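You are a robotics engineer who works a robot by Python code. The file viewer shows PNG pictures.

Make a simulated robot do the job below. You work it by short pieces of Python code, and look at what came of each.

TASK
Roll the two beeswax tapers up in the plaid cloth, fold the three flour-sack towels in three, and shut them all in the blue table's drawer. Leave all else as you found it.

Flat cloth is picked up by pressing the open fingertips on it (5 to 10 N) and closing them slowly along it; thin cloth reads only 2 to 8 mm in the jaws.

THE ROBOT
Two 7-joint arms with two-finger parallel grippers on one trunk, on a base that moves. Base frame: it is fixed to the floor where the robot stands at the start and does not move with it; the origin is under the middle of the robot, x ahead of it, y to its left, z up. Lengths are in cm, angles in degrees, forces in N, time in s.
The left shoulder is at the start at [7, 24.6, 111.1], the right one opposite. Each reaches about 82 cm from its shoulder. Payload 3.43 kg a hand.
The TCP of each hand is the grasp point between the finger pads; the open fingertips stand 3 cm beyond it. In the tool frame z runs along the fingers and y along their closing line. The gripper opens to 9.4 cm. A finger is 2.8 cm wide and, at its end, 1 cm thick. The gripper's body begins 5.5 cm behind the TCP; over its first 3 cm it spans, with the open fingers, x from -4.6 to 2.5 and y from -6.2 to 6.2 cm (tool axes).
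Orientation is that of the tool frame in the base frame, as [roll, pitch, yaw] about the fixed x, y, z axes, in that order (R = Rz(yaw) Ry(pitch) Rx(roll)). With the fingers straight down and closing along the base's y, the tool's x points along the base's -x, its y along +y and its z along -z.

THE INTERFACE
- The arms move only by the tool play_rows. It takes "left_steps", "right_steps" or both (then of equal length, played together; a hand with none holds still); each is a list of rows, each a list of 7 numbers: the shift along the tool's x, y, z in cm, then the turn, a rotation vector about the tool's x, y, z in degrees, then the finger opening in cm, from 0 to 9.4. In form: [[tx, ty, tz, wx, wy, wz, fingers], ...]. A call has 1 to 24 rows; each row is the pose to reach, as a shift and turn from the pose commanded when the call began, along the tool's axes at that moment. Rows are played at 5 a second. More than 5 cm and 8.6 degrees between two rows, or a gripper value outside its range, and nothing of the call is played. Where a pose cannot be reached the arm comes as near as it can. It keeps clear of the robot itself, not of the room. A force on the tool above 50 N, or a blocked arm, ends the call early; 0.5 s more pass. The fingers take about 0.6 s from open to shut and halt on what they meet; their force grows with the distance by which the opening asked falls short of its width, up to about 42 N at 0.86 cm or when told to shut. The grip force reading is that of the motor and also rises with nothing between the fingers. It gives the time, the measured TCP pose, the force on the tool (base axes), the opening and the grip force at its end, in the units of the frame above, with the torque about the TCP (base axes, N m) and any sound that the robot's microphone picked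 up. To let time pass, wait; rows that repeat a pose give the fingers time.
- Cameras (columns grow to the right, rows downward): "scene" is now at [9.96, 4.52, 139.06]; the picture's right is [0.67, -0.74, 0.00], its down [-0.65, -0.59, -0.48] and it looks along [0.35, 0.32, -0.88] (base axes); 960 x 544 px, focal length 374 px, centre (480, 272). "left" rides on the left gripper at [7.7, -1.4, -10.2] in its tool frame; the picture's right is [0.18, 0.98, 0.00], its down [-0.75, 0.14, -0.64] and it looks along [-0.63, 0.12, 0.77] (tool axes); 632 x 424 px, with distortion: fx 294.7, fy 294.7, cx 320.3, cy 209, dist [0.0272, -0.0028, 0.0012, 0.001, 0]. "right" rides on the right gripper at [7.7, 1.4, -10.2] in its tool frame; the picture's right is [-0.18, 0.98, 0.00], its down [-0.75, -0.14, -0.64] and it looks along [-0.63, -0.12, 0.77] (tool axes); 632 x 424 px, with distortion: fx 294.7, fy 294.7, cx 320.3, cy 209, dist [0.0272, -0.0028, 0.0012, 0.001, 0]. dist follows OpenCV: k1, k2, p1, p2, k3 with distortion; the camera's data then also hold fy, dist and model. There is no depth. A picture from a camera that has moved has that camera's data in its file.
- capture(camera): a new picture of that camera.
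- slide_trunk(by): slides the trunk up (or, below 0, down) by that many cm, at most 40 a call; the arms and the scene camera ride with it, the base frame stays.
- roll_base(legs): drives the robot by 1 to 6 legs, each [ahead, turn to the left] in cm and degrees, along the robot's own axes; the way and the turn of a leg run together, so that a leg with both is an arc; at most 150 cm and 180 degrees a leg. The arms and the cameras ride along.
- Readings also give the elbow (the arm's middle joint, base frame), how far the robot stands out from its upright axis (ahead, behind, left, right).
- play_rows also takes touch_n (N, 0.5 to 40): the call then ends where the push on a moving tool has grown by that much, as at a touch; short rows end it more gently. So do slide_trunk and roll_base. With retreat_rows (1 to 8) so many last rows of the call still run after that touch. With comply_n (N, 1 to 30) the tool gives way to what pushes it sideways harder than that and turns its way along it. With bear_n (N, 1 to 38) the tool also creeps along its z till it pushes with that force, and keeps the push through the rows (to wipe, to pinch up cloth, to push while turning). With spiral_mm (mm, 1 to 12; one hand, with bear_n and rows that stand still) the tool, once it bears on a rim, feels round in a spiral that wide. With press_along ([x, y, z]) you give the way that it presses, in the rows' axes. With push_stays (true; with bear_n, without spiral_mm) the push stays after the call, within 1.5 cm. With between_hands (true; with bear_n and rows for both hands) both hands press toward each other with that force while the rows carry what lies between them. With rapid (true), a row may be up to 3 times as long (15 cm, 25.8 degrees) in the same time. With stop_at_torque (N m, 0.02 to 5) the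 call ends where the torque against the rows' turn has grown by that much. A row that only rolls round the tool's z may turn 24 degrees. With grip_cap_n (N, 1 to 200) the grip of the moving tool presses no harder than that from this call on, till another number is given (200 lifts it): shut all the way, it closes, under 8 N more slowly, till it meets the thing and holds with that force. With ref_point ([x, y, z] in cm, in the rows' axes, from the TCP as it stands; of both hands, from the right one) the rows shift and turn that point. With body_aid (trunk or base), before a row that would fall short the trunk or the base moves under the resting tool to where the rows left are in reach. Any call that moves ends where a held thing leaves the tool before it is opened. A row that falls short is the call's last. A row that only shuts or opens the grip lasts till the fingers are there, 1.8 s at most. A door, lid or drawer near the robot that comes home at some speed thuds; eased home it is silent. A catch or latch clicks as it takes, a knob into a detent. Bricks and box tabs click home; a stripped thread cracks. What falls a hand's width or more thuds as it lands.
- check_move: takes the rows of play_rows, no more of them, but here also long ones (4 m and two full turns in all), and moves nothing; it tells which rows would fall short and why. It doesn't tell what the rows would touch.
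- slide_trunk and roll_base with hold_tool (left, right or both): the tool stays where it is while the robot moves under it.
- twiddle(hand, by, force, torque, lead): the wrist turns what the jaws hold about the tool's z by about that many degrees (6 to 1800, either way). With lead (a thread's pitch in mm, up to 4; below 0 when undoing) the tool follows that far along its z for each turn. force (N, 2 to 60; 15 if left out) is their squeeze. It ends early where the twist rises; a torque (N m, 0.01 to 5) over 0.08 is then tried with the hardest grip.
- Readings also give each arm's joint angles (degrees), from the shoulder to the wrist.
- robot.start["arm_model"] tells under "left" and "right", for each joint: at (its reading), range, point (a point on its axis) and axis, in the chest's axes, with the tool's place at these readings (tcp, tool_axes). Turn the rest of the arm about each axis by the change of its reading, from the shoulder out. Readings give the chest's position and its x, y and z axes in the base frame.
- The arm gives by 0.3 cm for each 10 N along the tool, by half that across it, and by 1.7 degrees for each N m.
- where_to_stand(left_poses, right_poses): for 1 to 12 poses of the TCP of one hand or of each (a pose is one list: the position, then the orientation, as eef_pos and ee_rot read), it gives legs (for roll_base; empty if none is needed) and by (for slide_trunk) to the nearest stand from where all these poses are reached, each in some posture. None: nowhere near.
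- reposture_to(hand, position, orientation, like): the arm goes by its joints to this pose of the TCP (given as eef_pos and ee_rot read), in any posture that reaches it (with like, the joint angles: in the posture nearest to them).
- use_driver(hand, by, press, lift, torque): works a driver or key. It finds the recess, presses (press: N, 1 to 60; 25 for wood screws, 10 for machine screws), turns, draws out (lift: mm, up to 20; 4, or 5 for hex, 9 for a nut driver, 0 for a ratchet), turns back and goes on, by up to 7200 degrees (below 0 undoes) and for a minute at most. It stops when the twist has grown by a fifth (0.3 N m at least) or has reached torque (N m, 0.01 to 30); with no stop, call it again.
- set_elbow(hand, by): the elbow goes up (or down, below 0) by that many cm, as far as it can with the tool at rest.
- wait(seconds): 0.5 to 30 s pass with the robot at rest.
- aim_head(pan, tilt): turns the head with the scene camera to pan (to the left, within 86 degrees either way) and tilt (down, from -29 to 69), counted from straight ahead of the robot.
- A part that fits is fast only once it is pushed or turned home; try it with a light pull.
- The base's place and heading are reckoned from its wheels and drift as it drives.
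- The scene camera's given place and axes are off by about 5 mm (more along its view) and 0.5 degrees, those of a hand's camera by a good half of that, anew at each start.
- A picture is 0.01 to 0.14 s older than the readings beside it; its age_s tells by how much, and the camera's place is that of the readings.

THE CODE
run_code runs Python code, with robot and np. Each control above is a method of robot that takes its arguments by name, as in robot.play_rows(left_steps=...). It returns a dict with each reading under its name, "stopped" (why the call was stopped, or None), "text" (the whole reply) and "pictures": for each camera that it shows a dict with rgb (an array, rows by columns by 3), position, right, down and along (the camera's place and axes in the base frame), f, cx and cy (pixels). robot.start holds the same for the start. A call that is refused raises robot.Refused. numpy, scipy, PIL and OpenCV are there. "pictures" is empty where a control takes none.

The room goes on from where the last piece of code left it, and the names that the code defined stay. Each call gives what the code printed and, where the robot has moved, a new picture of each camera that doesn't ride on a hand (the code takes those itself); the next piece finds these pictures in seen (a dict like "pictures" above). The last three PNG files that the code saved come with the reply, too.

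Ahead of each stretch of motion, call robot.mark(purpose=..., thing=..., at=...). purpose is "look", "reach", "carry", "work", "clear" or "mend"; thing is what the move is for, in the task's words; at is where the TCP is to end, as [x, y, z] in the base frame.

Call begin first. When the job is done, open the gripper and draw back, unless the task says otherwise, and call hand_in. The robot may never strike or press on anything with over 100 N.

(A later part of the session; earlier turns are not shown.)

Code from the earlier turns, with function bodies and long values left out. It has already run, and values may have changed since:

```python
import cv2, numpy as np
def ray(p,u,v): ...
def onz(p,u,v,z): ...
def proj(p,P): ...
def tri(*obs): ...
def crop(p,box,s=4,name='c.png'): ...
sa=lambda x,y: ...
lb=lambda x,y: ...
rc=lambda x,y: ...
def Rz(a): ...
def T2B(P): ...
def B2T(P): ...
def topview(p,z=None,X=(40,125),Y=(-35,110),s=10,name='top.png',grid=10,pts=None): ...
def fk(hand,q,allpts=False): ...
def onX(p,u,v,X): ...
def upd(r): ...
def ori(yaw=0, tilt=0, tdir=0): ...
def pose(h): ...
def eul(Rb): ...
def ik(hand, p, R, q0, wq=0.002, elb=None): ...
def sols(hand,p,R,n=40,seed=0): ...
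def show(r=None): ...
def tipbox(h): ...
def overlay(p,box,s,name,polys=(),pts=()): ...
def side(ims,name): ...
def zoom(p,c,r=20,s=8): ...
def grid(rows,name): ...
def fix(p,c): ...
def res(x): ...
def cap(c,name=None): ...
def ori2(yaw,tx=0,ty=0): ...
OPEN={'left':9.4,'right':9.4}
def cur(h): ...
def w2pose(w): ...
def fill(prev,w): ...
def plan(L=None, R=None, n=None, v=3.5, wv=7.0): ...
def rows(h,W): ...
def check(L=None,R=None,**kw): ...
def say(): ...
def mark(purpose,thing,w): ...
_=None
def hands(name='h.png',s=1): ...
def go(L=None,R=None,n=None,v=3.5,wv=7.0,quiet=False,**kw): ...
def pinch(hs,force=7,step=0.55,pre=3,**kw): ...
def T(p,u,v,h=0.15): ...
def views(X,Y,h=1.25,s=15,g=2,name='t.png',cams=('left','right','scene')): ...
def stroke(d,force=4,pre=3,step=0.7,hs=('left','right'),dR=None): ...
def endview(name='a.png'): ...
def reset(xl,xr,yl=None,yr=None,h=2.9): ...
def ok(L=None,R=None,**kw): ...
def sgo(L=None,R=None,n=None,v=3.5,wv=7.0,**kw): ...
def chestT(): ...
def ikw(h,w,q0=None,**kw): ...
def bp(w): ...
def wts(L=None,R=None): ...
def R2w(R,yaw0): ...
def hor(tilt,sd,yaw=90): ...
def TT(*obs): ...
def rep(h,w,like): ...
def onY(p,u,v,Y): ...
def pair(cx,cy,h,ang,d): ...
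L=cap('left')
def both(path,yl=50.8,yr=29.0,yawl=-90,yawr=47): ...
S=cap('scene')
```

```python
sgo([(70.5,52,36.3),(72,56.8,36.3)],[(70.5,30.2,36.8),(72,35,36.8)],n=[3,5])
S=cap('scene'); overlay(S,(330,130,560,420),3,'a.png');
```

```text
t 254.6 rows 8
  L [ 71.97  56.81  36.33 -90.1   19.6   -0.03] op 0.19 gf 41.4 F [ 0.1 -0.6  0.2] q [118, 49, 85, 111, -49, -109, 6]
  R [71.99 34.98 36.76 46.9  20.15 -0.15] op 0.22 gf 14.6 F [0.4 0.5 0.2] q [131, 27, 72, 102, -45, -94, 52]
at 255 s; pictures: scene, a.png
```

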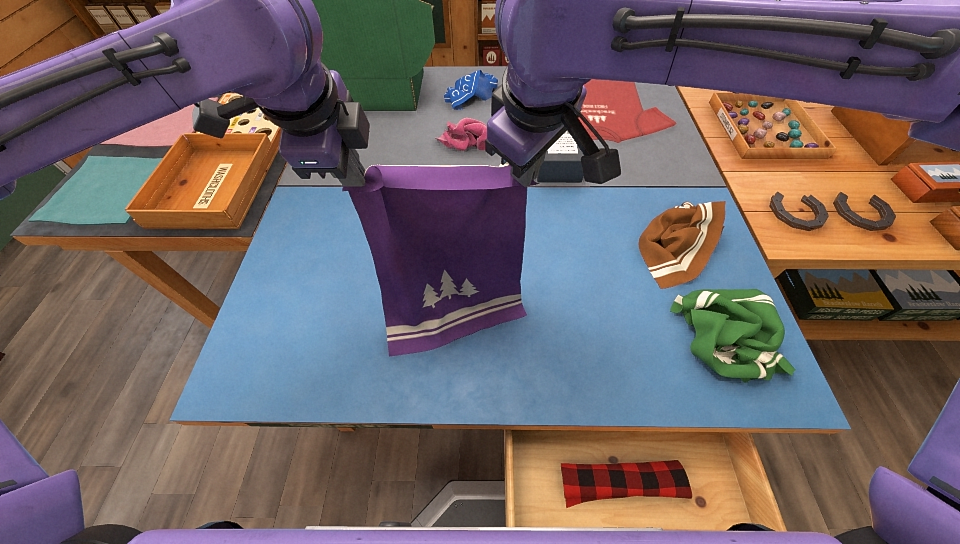

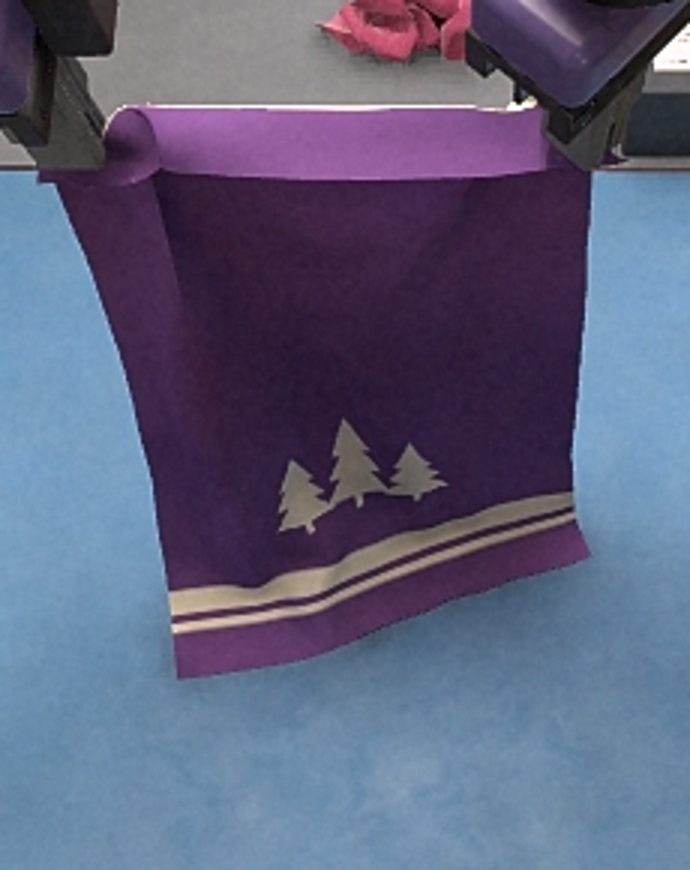

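```python
mark('work','flour-sack towels',(66,40,29))
sgo(*both([(66,41,14),(48,40.5,-6),(44.5,35,-10),(50,33,-2),(59,31.5,8),(67,28,14)]),n=[4,8,4,3,4,4])
S=cap('scene'); overlay(S,(370,190,600,450),3,'a.png');
```

```text
t 261.3 rows 27
  L [ 66.86  50.75  27.91 -90.28  13.6   -0.27] op 0.19 gf 42.1 F [ 0.6 -0.1  0. ] q [115, 42, 79, 119, -54, -99, 15]
  R [66.92 29.11 28.   47.05 13.9   0.25] op 0.22 gf 14.7 F [-0.6 -0.3  0.6] q [129, 40, 64, 120, -52, -87, 52]
at 261 s; pictures: scene, a.png
```

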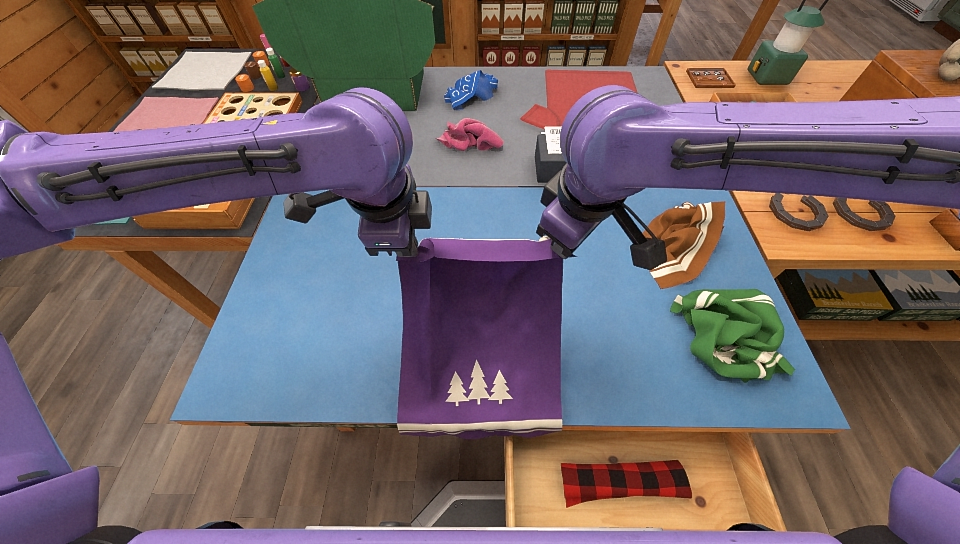

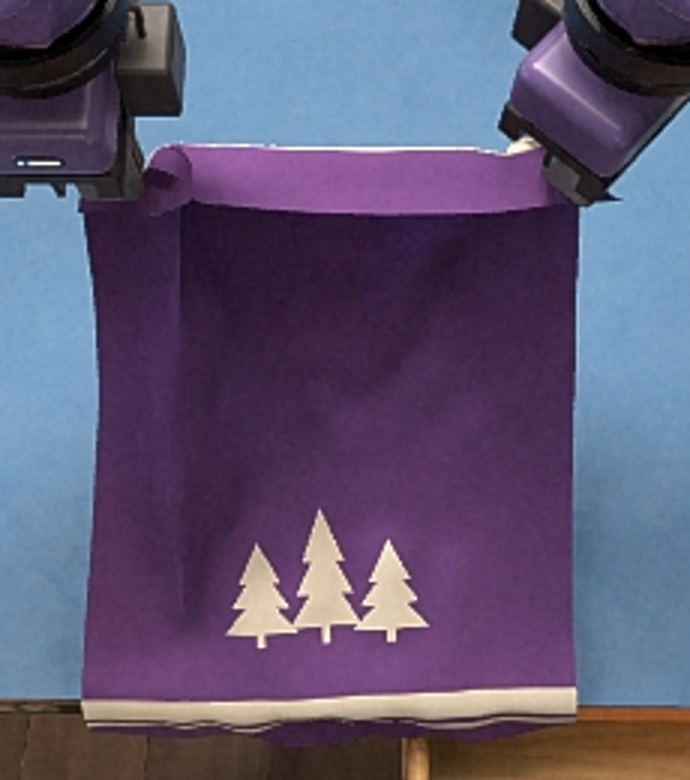

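```python
sgo(*both([(78,19,20),(88,8,25)]),n=[6,7])
views((46,96),(20,60),h=0.15,s=16,g=2,cams=('scene',)); hands()
```

```text
t 265.0 rows 13
  L [ 88.14  50.89   8.04 -89.64  25.1    0.36] op 0.19 gf 41.7 F [-0.4 -0.4  0.1] q [85, 23, 75, 72, -93, -68, -11]
  R [88.09 29.06  8.09 46.9  25.01  0.01] op 0.22 gf 14.7 F [0.1 0.2 0.7] q [95, 20, 60, 74, -86, -58, 32]
at 265 s; pictures: scene, t.png, h.png
```

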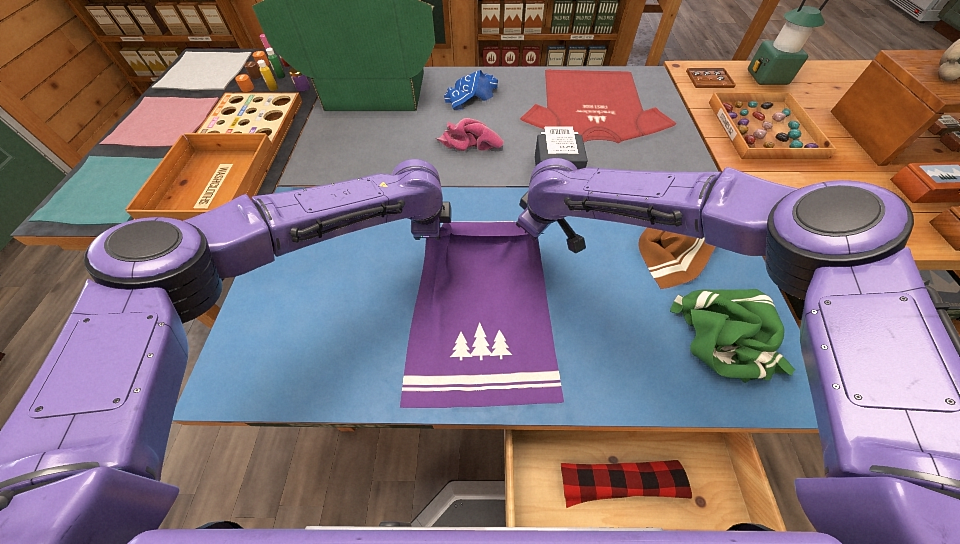

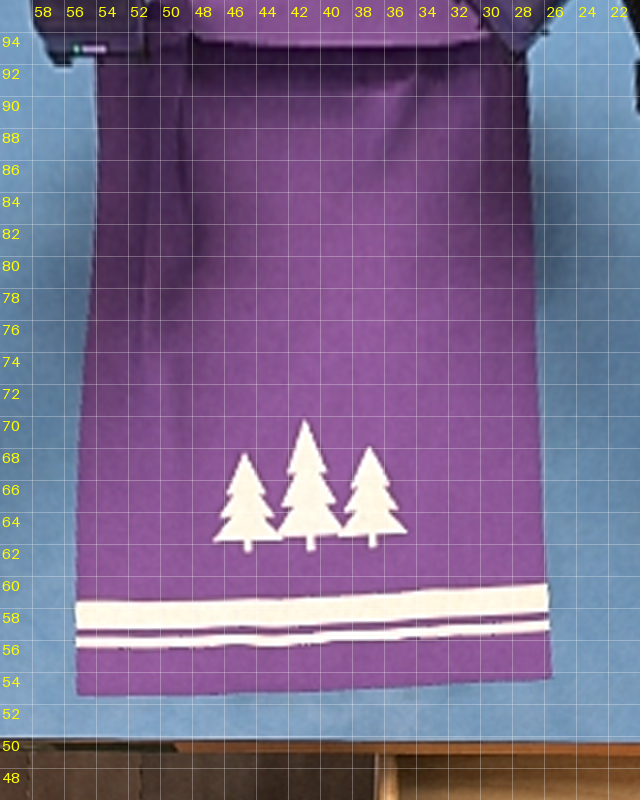

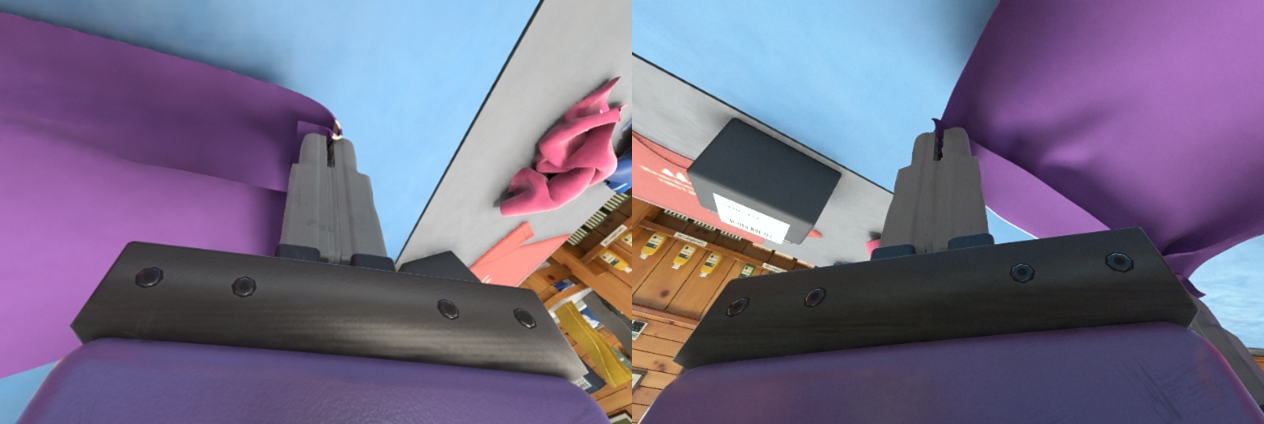

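```python
sgo([(87,52.0,8.6,_,22)],[(87.3,28.5,8.6,_,22)],n=[4])
views((60,100),(20,60),h=0.15,s=16,g=2,cams=('scene',)); hands()
```

```text
t 266.6 rows 4
  L [ 87.02  51.93   8.68 -89.68  22.1    0.02] op 0.19 gf 41.7 F [ 0.8 -2.7  0. ] q [85, 25, 77, 75, -90, -72, -13]
  R [87.34 28.5   8.6  46.97 22.36  0.21] op 0.25 gf 14.8 F [-0.3  2.4  0.1] q [94, 22, 62, 74, -82, -62, 29]
at 267 s; pictures: scene, t.png, h.png
```

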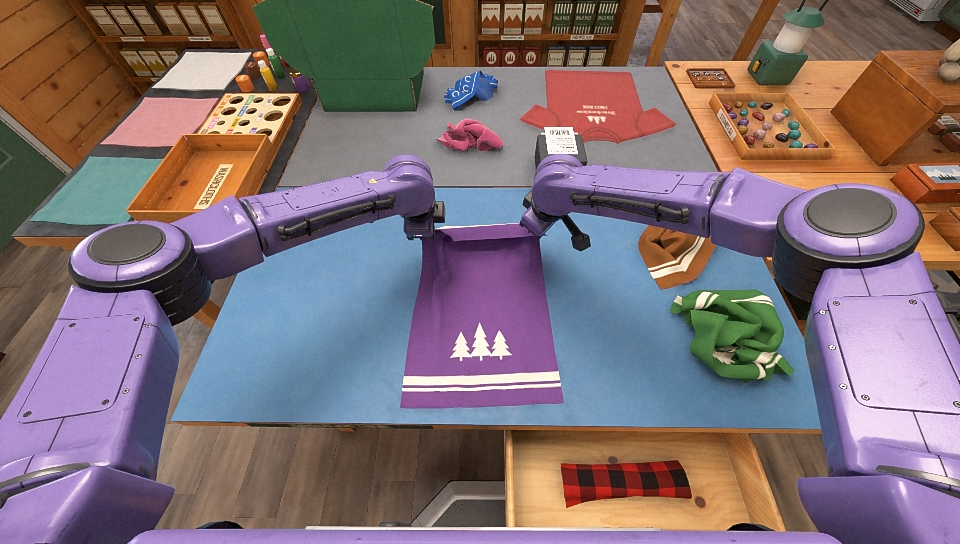

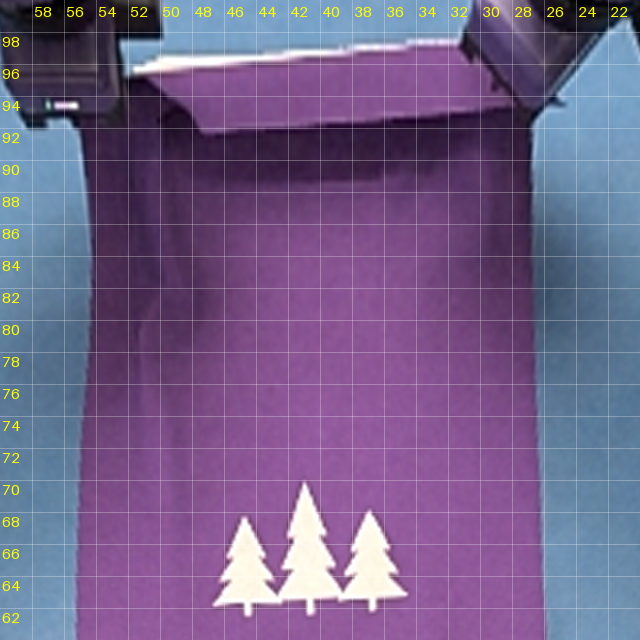

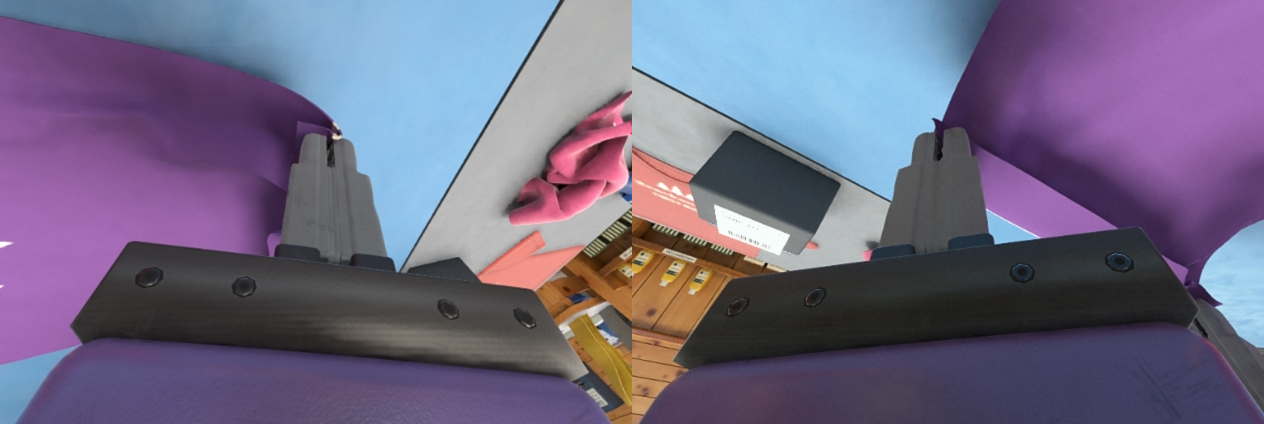

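```python
mark('work','flour-sack towels',(71,40,0.6))
p=[(81,8,14),(75,4.8,5),(71.1,0.9,0)]
sgo([(x-.15,51.75,h,-89,t,0) for x,h,t in p],[(x+.15,28.45,h,47,t,0) for x,h,t in p],n=[4,4,4])
views((48,90),(20,60),h=0.3,s=14,g=2); hands()
```

```text
t 269.4 rows 12
  L [ 70.92  51.76   0.86 -89.3    0.1    0.1 ] op 0.19 gf 42.4 F [ 0.9 -1.3  0.1] q [82, 32, 71, 91, -76, -79, -4]
  R [71.29 28.39  0.97 47.1  -0.21  0.06] op 0.22 gf 14.4 F [0.3 1.6 0.4] q [92, 28, 58, 91, -69, -69, 34]
at 269 s; pictures: scene, t.png, h.png
```

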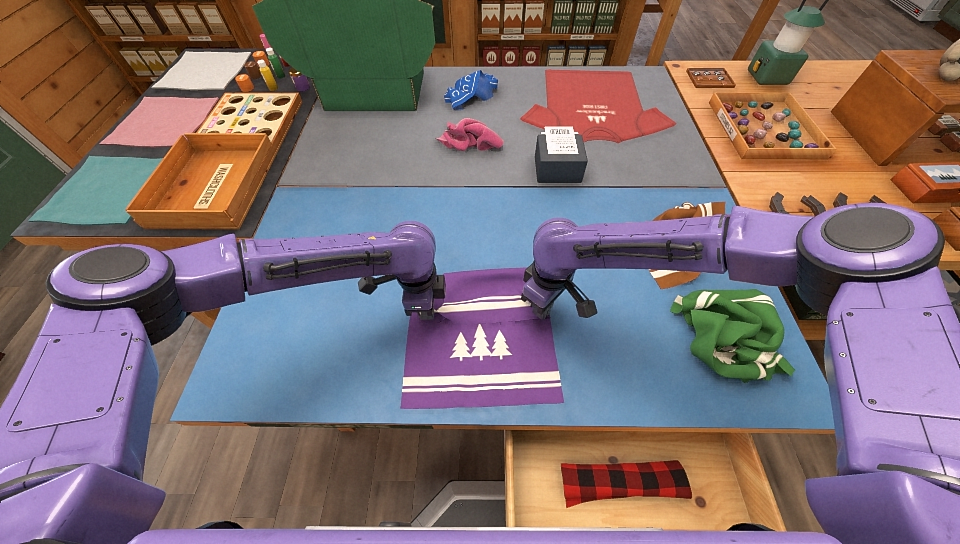

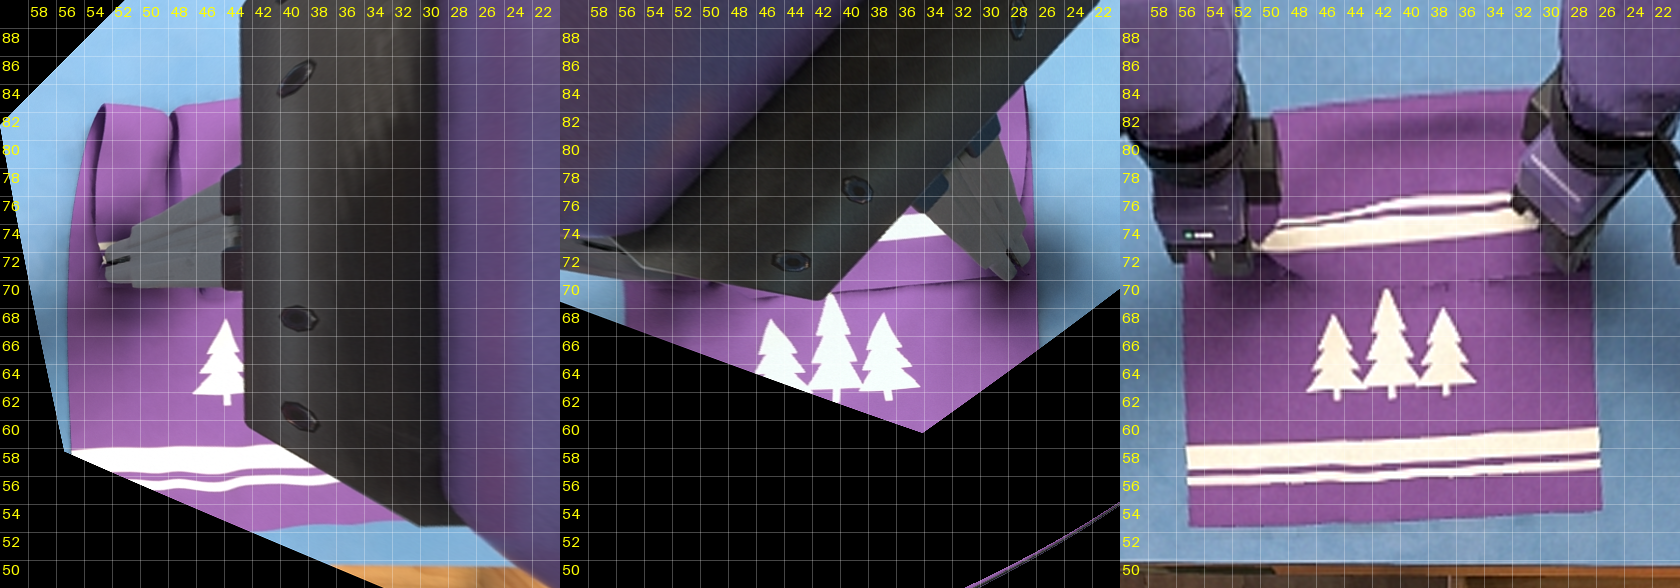

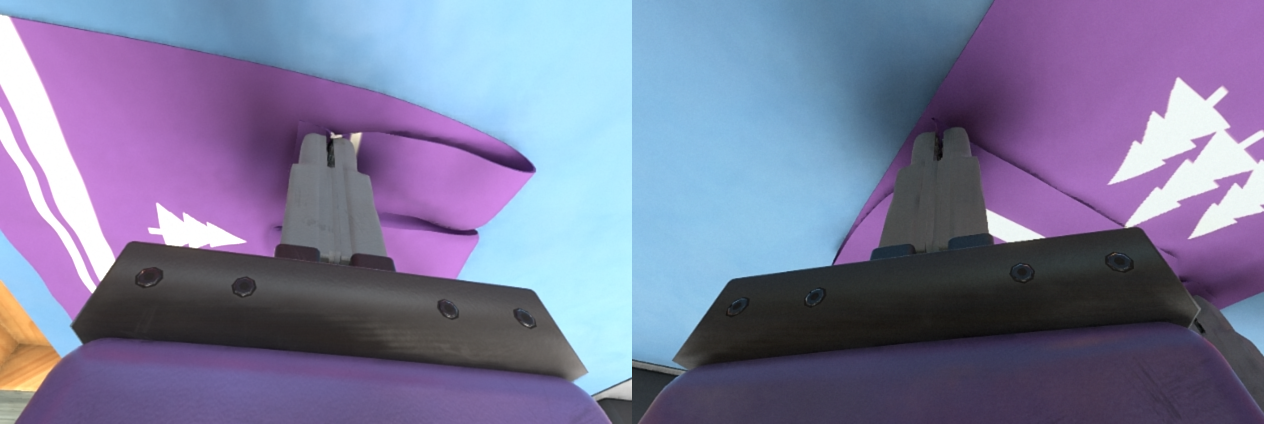

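```python
def unpinch(spec,force=4,k=5,pre=2):
    # spec: hand -> (dx,dy,opening)
    a={}
    for h,(dx,dy,o) in spec.items():
        R=pose(h)[1]; o0=0.0
        a[h+'_steps']=[[0,0,0,0,0,0,0.0]]*pre+[[*[float(x) for x in R.T@np.array([dx,dy,0.])*f],0,0,0,float(max(o*f,0.6))] for f in np.linspace(0,1,k+1)[1:]]
        OPEN[h]=float(o)
    r=upd(robot.play_rows(**a,bear_n=force))
    print('unpinch',r['stopped'],r['text'].split('time:')[0].strip(),'t',r['time']); say(); return r
sgo([(69.8,51.8,0.5)],[(70.0,28.4,0.5)],n=[3],quiet=True)
unpinch({'left':(-1.0,1.8,4.0),'right':(-0.5,-0.4,3.0)})
views((48,90),(20,60),h=0.3,s=14,g=2); hands()
```

```text
unpinch None  t 272.6
  L [ 68.79  53.68   0.33 -89.2    0.3   -0.1 ] op 3.94 gf 0.0 F [ 0.8 -2.7  3.3] q [82, 36, 69, 97, -79, -77, -3]
  R [69.47 28.07  0.25 47.2   0.07 -0.07] op 2.94 gf 0.0 F [1.1 1.8 4.9] q [93, 29, 56, 95, -72, -66, 37]
at 273 s; pictures: scene, t.png, h.png
```

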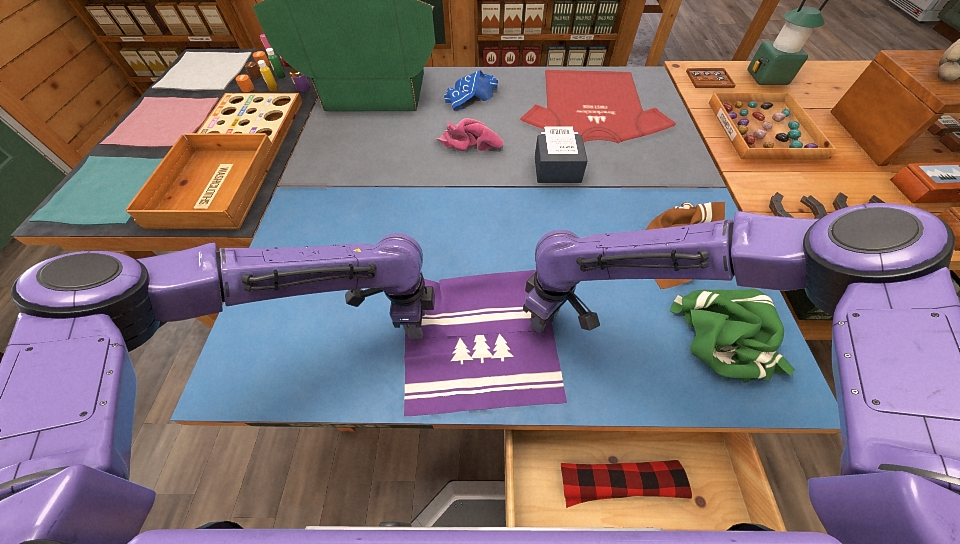

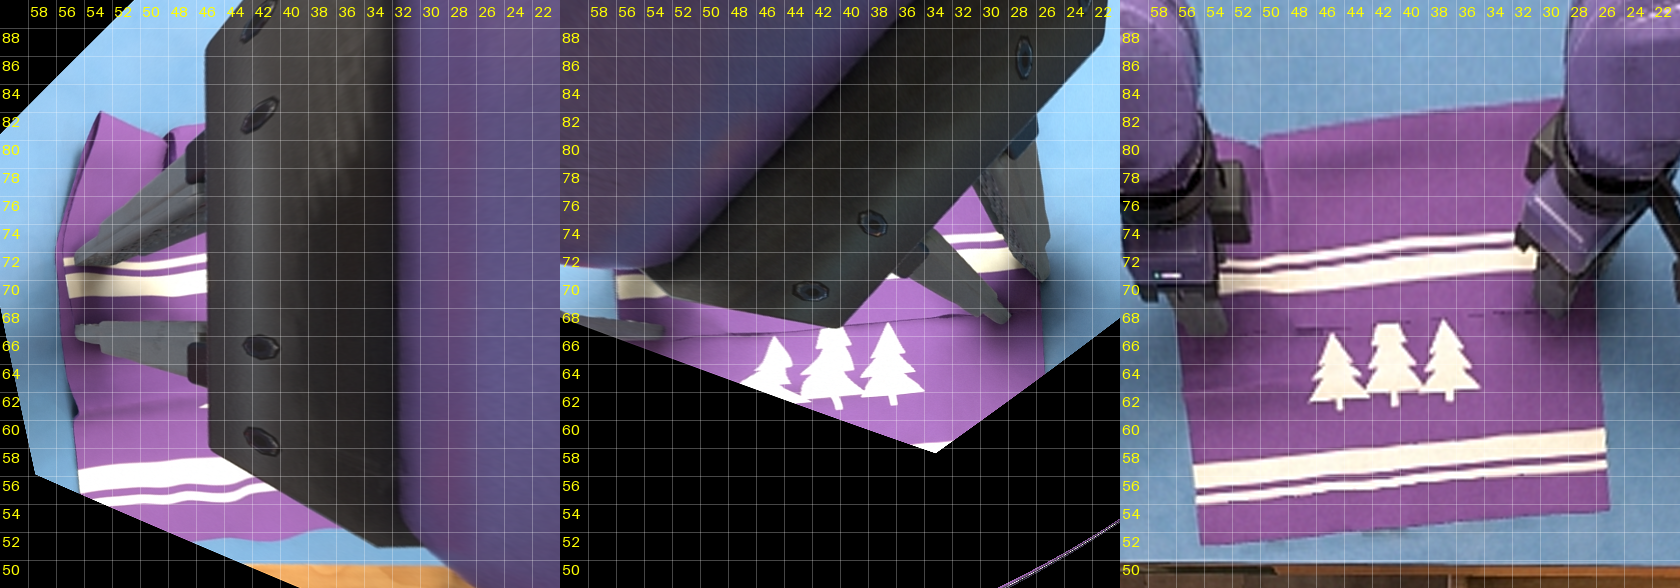

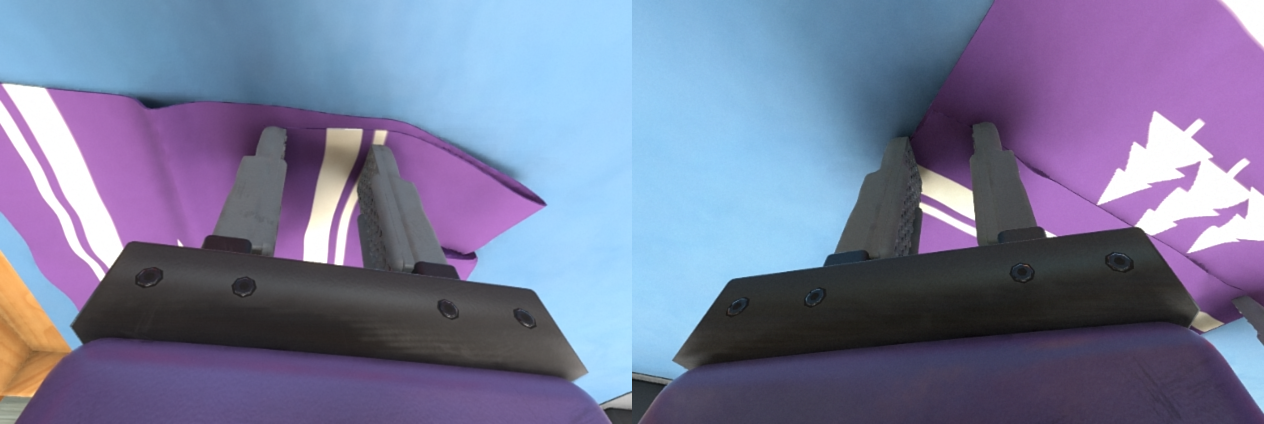

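```python
mark('reach','flour-sack towels',(54.5,40,0))
sgo([(_,_,3.2),(60,53,5,-87),(53.6,52.3,3,-85,0,0,3.6)],[(_,_,3.2),(61,28,5,72),(55.4,27.4,3,95,0,0,3.6)],n=[2,4,4])
views((46,88),(20,60),h=0.15,s=14,g=2); hands()
```

```text
t 275.2 rows 10
  L [ 53.58  52.22   2.88 -84.8   -0.31   0.07] op 3.66 gf 0.1 F [ 0.5 -0.5  0.3] q [87, 43, 61, 129, -89, -81, 28]
  R [55.34 27.41  2.92 94.8  -0.2  -0.02] op 3.56 gf 0.1 F [ 0.3  0.1 -0.1] q [97, 40, 52, 127, -87, -71, 15]
at 275 s; pictures: scene, t.png, h.png
```

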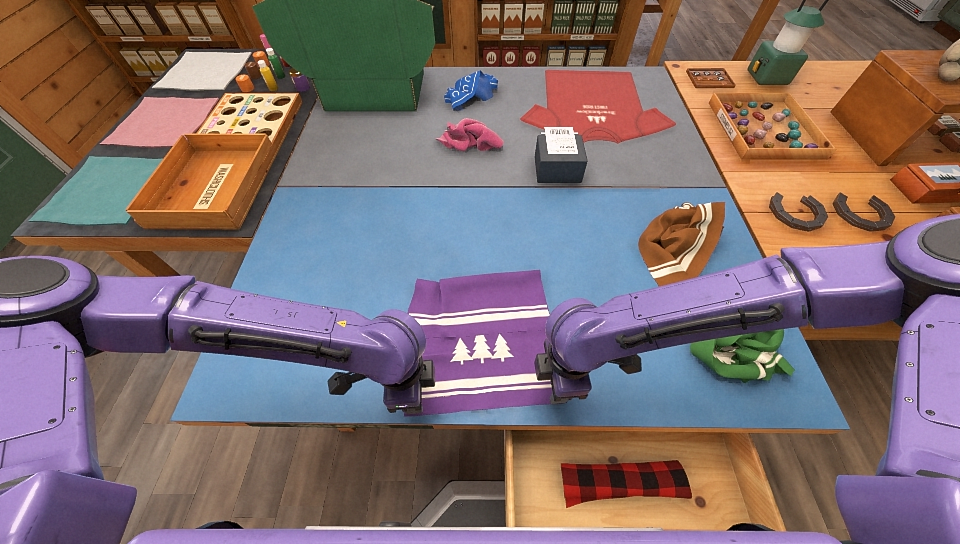

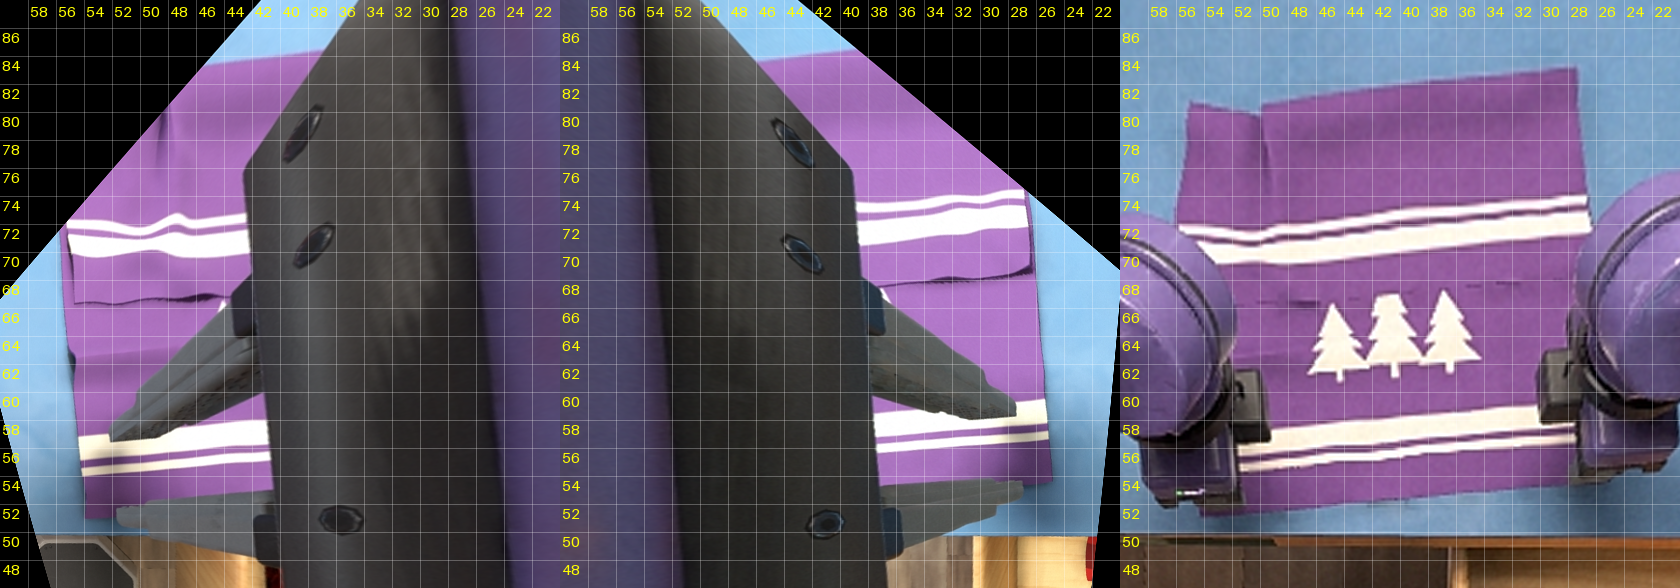

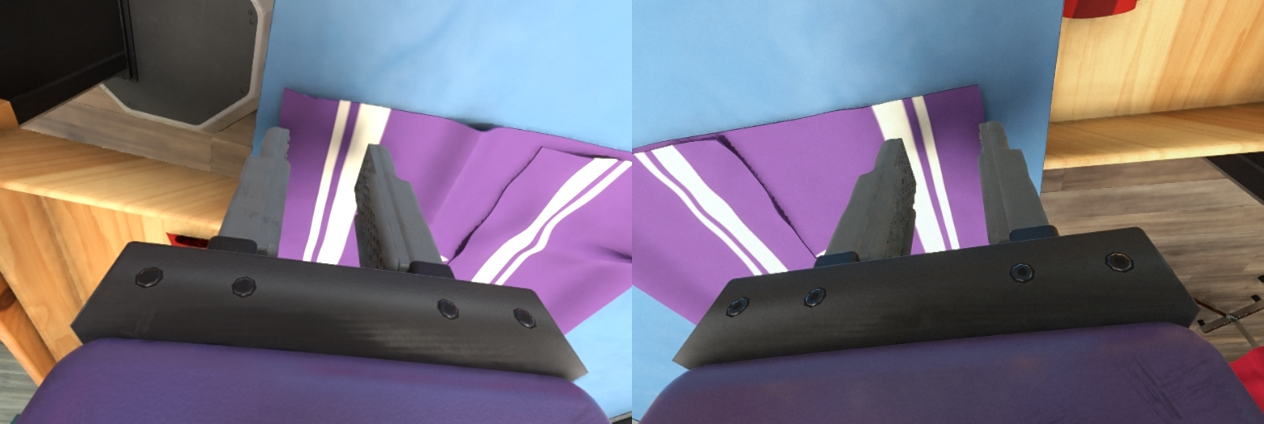

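```python
sgo([(53.45,52.0,0.4,-85.3,0,0,3.5)],[(55.5,27.1,0.4,94.7,0,0,3.5)],n=[3],quiet=True)
mark('work','flour-sack towels',(54.5,40,0))
pinch(['left','right'],force=6.5,step=1.2,pre=2)
views((46,88),(20,60),h=0.15,s=14,g=2); endview()
```

```text
pinch None  {} t 282.8
  L [ 53.45  51.99   0.2  -85.3    0.2    0.02] op 0.28 gf 7.5 F [-0.9  0.4  8.7] q [83, 42, 60, 126, -94, -78, 28]
  R [55.47 27.11  0.17 94.8  -0.11  0.09] op 0.19 gf 2.0 F [0.1 1.  5. ] q [94, 38, 50, 123, -91, -68, 14]
at 283 s; pictures: scene, t.png, a.png
```

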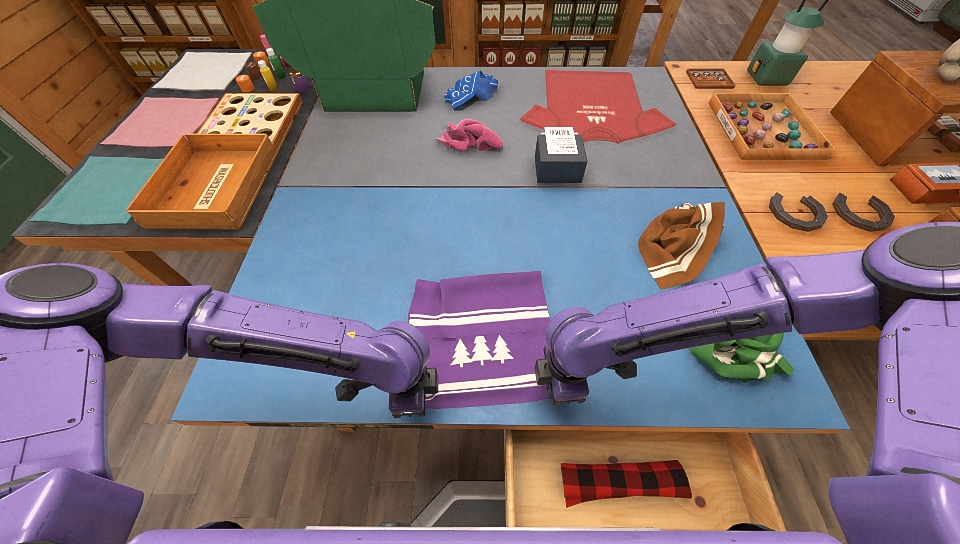

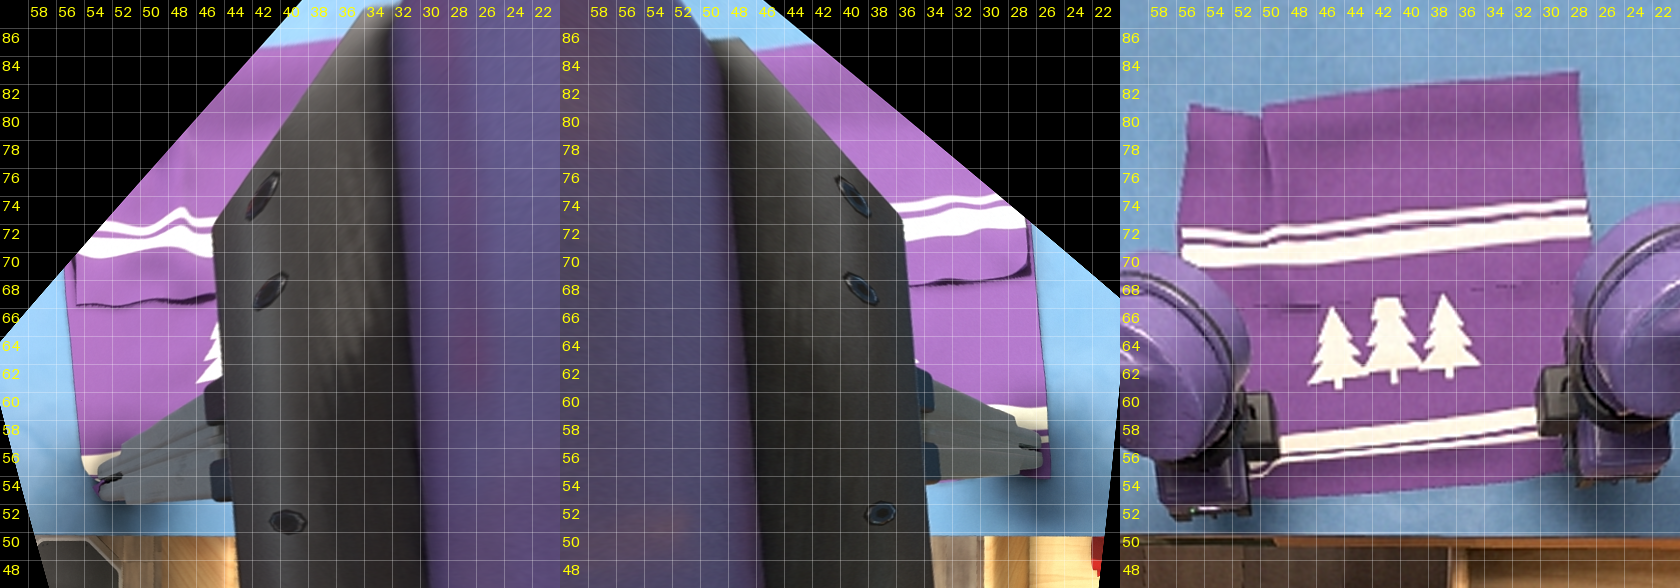

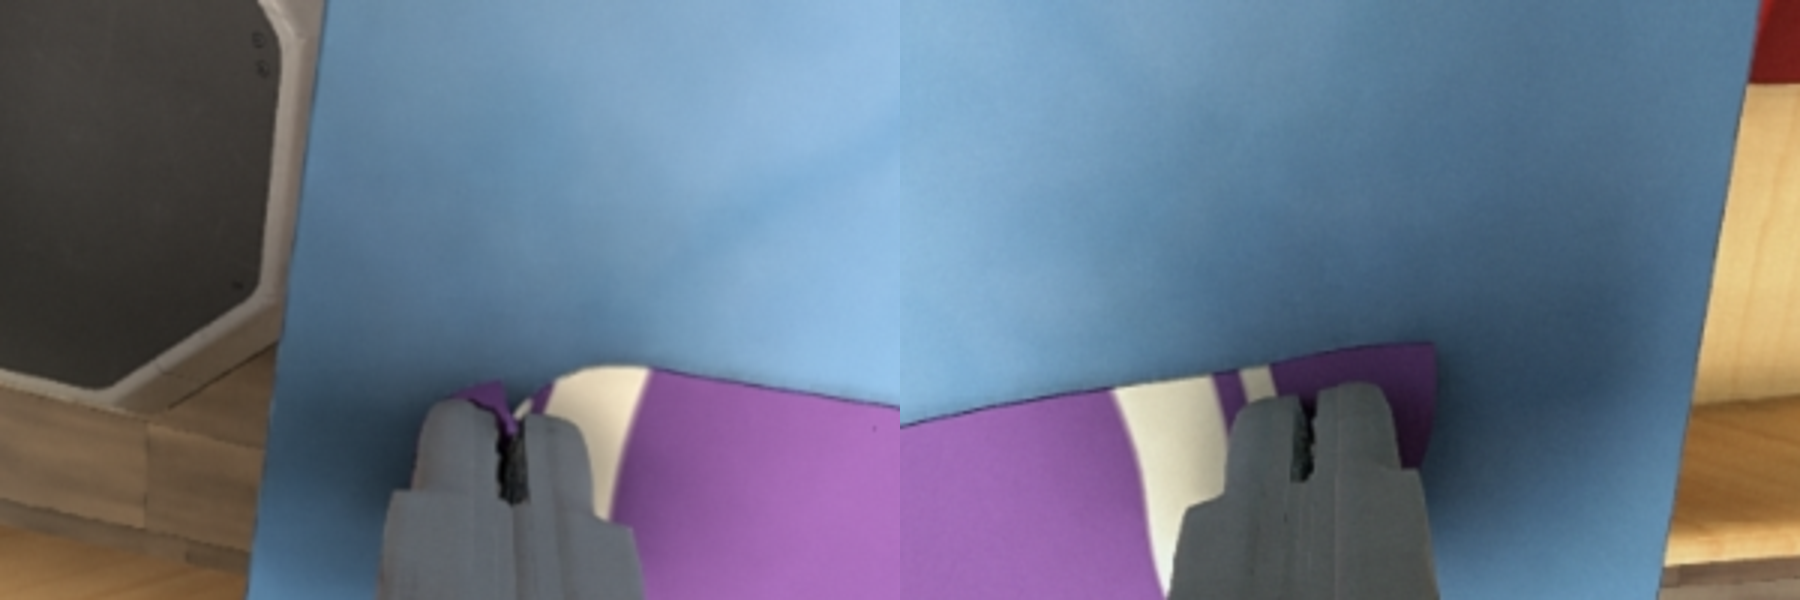

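```python
mark('mend','flour-sack towels',(56.3,27.1,0))
go(None,[(_,_,1.0,_,_,_,0),(56.3,27.15,1.0,_,_,_,4.3),(56.3,27.15,0.4)],n=[2,2,2],quiet=True)
pinch(['right'],force=9,step=0.75,pre=2)
endview()
```

```text
pinch None  {} t 287.6
  L [ 53.44  51.99   0.2  -85.3    0.3    0.02] op 0.28 gf 7.3 F [-0.6  0.5  8.4] q [83, 42, 60, 126, -94, -78, 28]
  R [56.29 27.16  0.15 94.9   0.1   0.01] op 0.25 gf 27.5 F [-0.8  0.3  7.4] q [94, 38, 50, 122, -90, -67, 12]
at 288 s; pictures: scene, a.png
```

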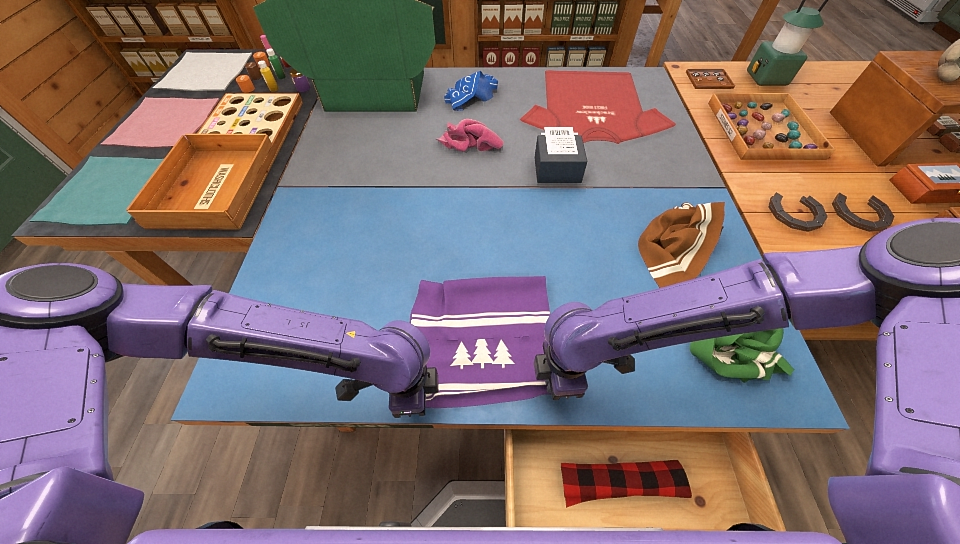

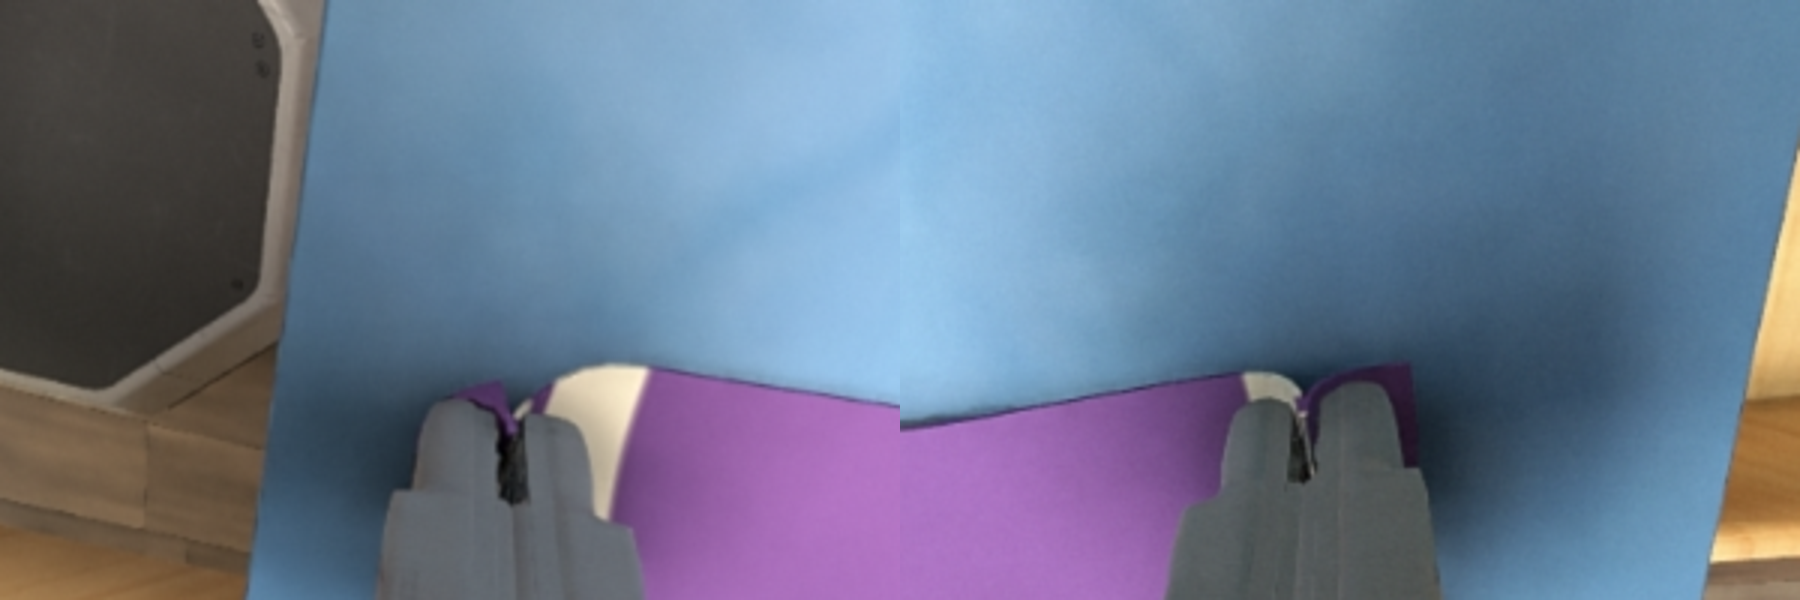

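```python
views((50,86),(20,60),h=0.15,s=24,g=2,cams=('scene',))
```

```text
at 288 s; pictures: t.png
```

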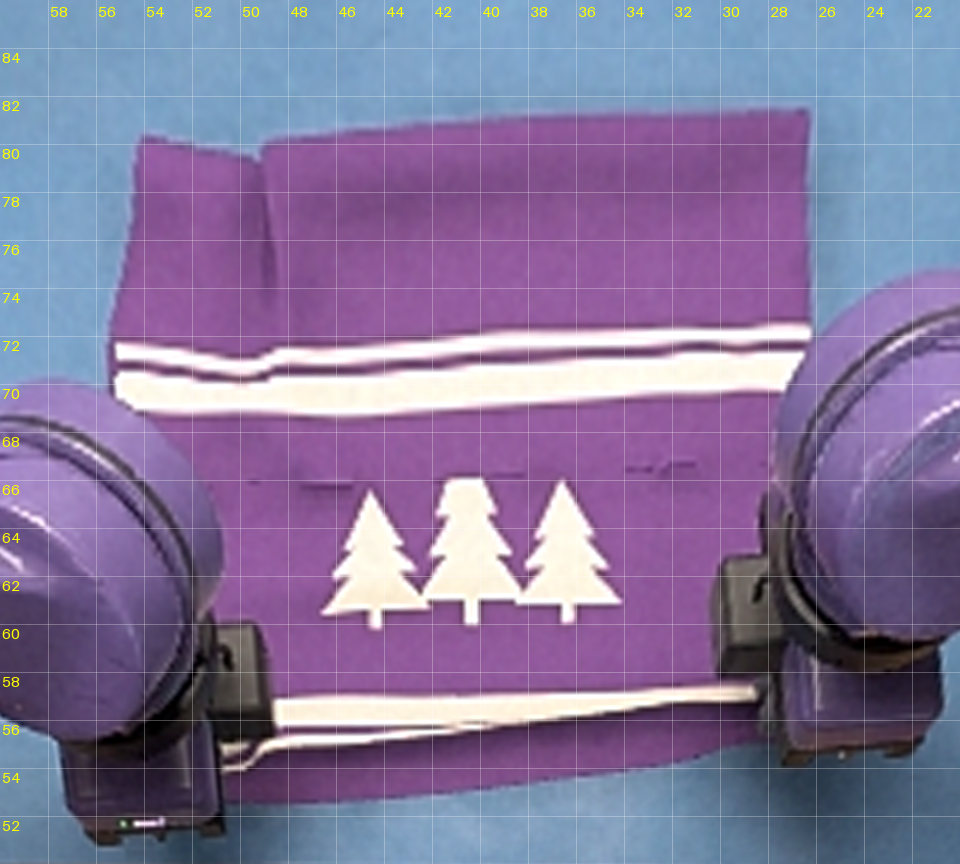

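```python
mark('work','flour-sack towels',(74.7,40.5,2.4))
Lw=[(56,52.1,4.8,-86,0),(63,52.4,8.3,-87,-8),(70,52.7,7,-88,-17),(75.0,53,2.4,-88,-22)]
Rw=[(58.3,27.25,4.3,94,0),(64.3,27.55,7.3,93,-8),(70.2,27.85,6.3,92,-17),(74.4,28.1,2.4,92,-22)]
sgo(Lw,Rw,n=[4,3,3,4])
views((58,86),(20,60),h=1.0,s=14,g=2); hands()
```

```text
t 291.0 rows 14
  L [ 75.03  53.03   2.   -88.14 -22.21   0.1 ] op 0.25 gf 6.2 F [-0.  -0.6 -0.3] q [79, 14, 72, 50, -39, -104, -22]
  R [ 74.45  28.01   2.01  91.97 -21.82   0.17] op 0.25 gf 27.2 F [-0.5 -0.4  0. ] q [84, 14, 63, 53, -34, -98, -28]
at 291 s; pictures: scene, t.png, h.png
```

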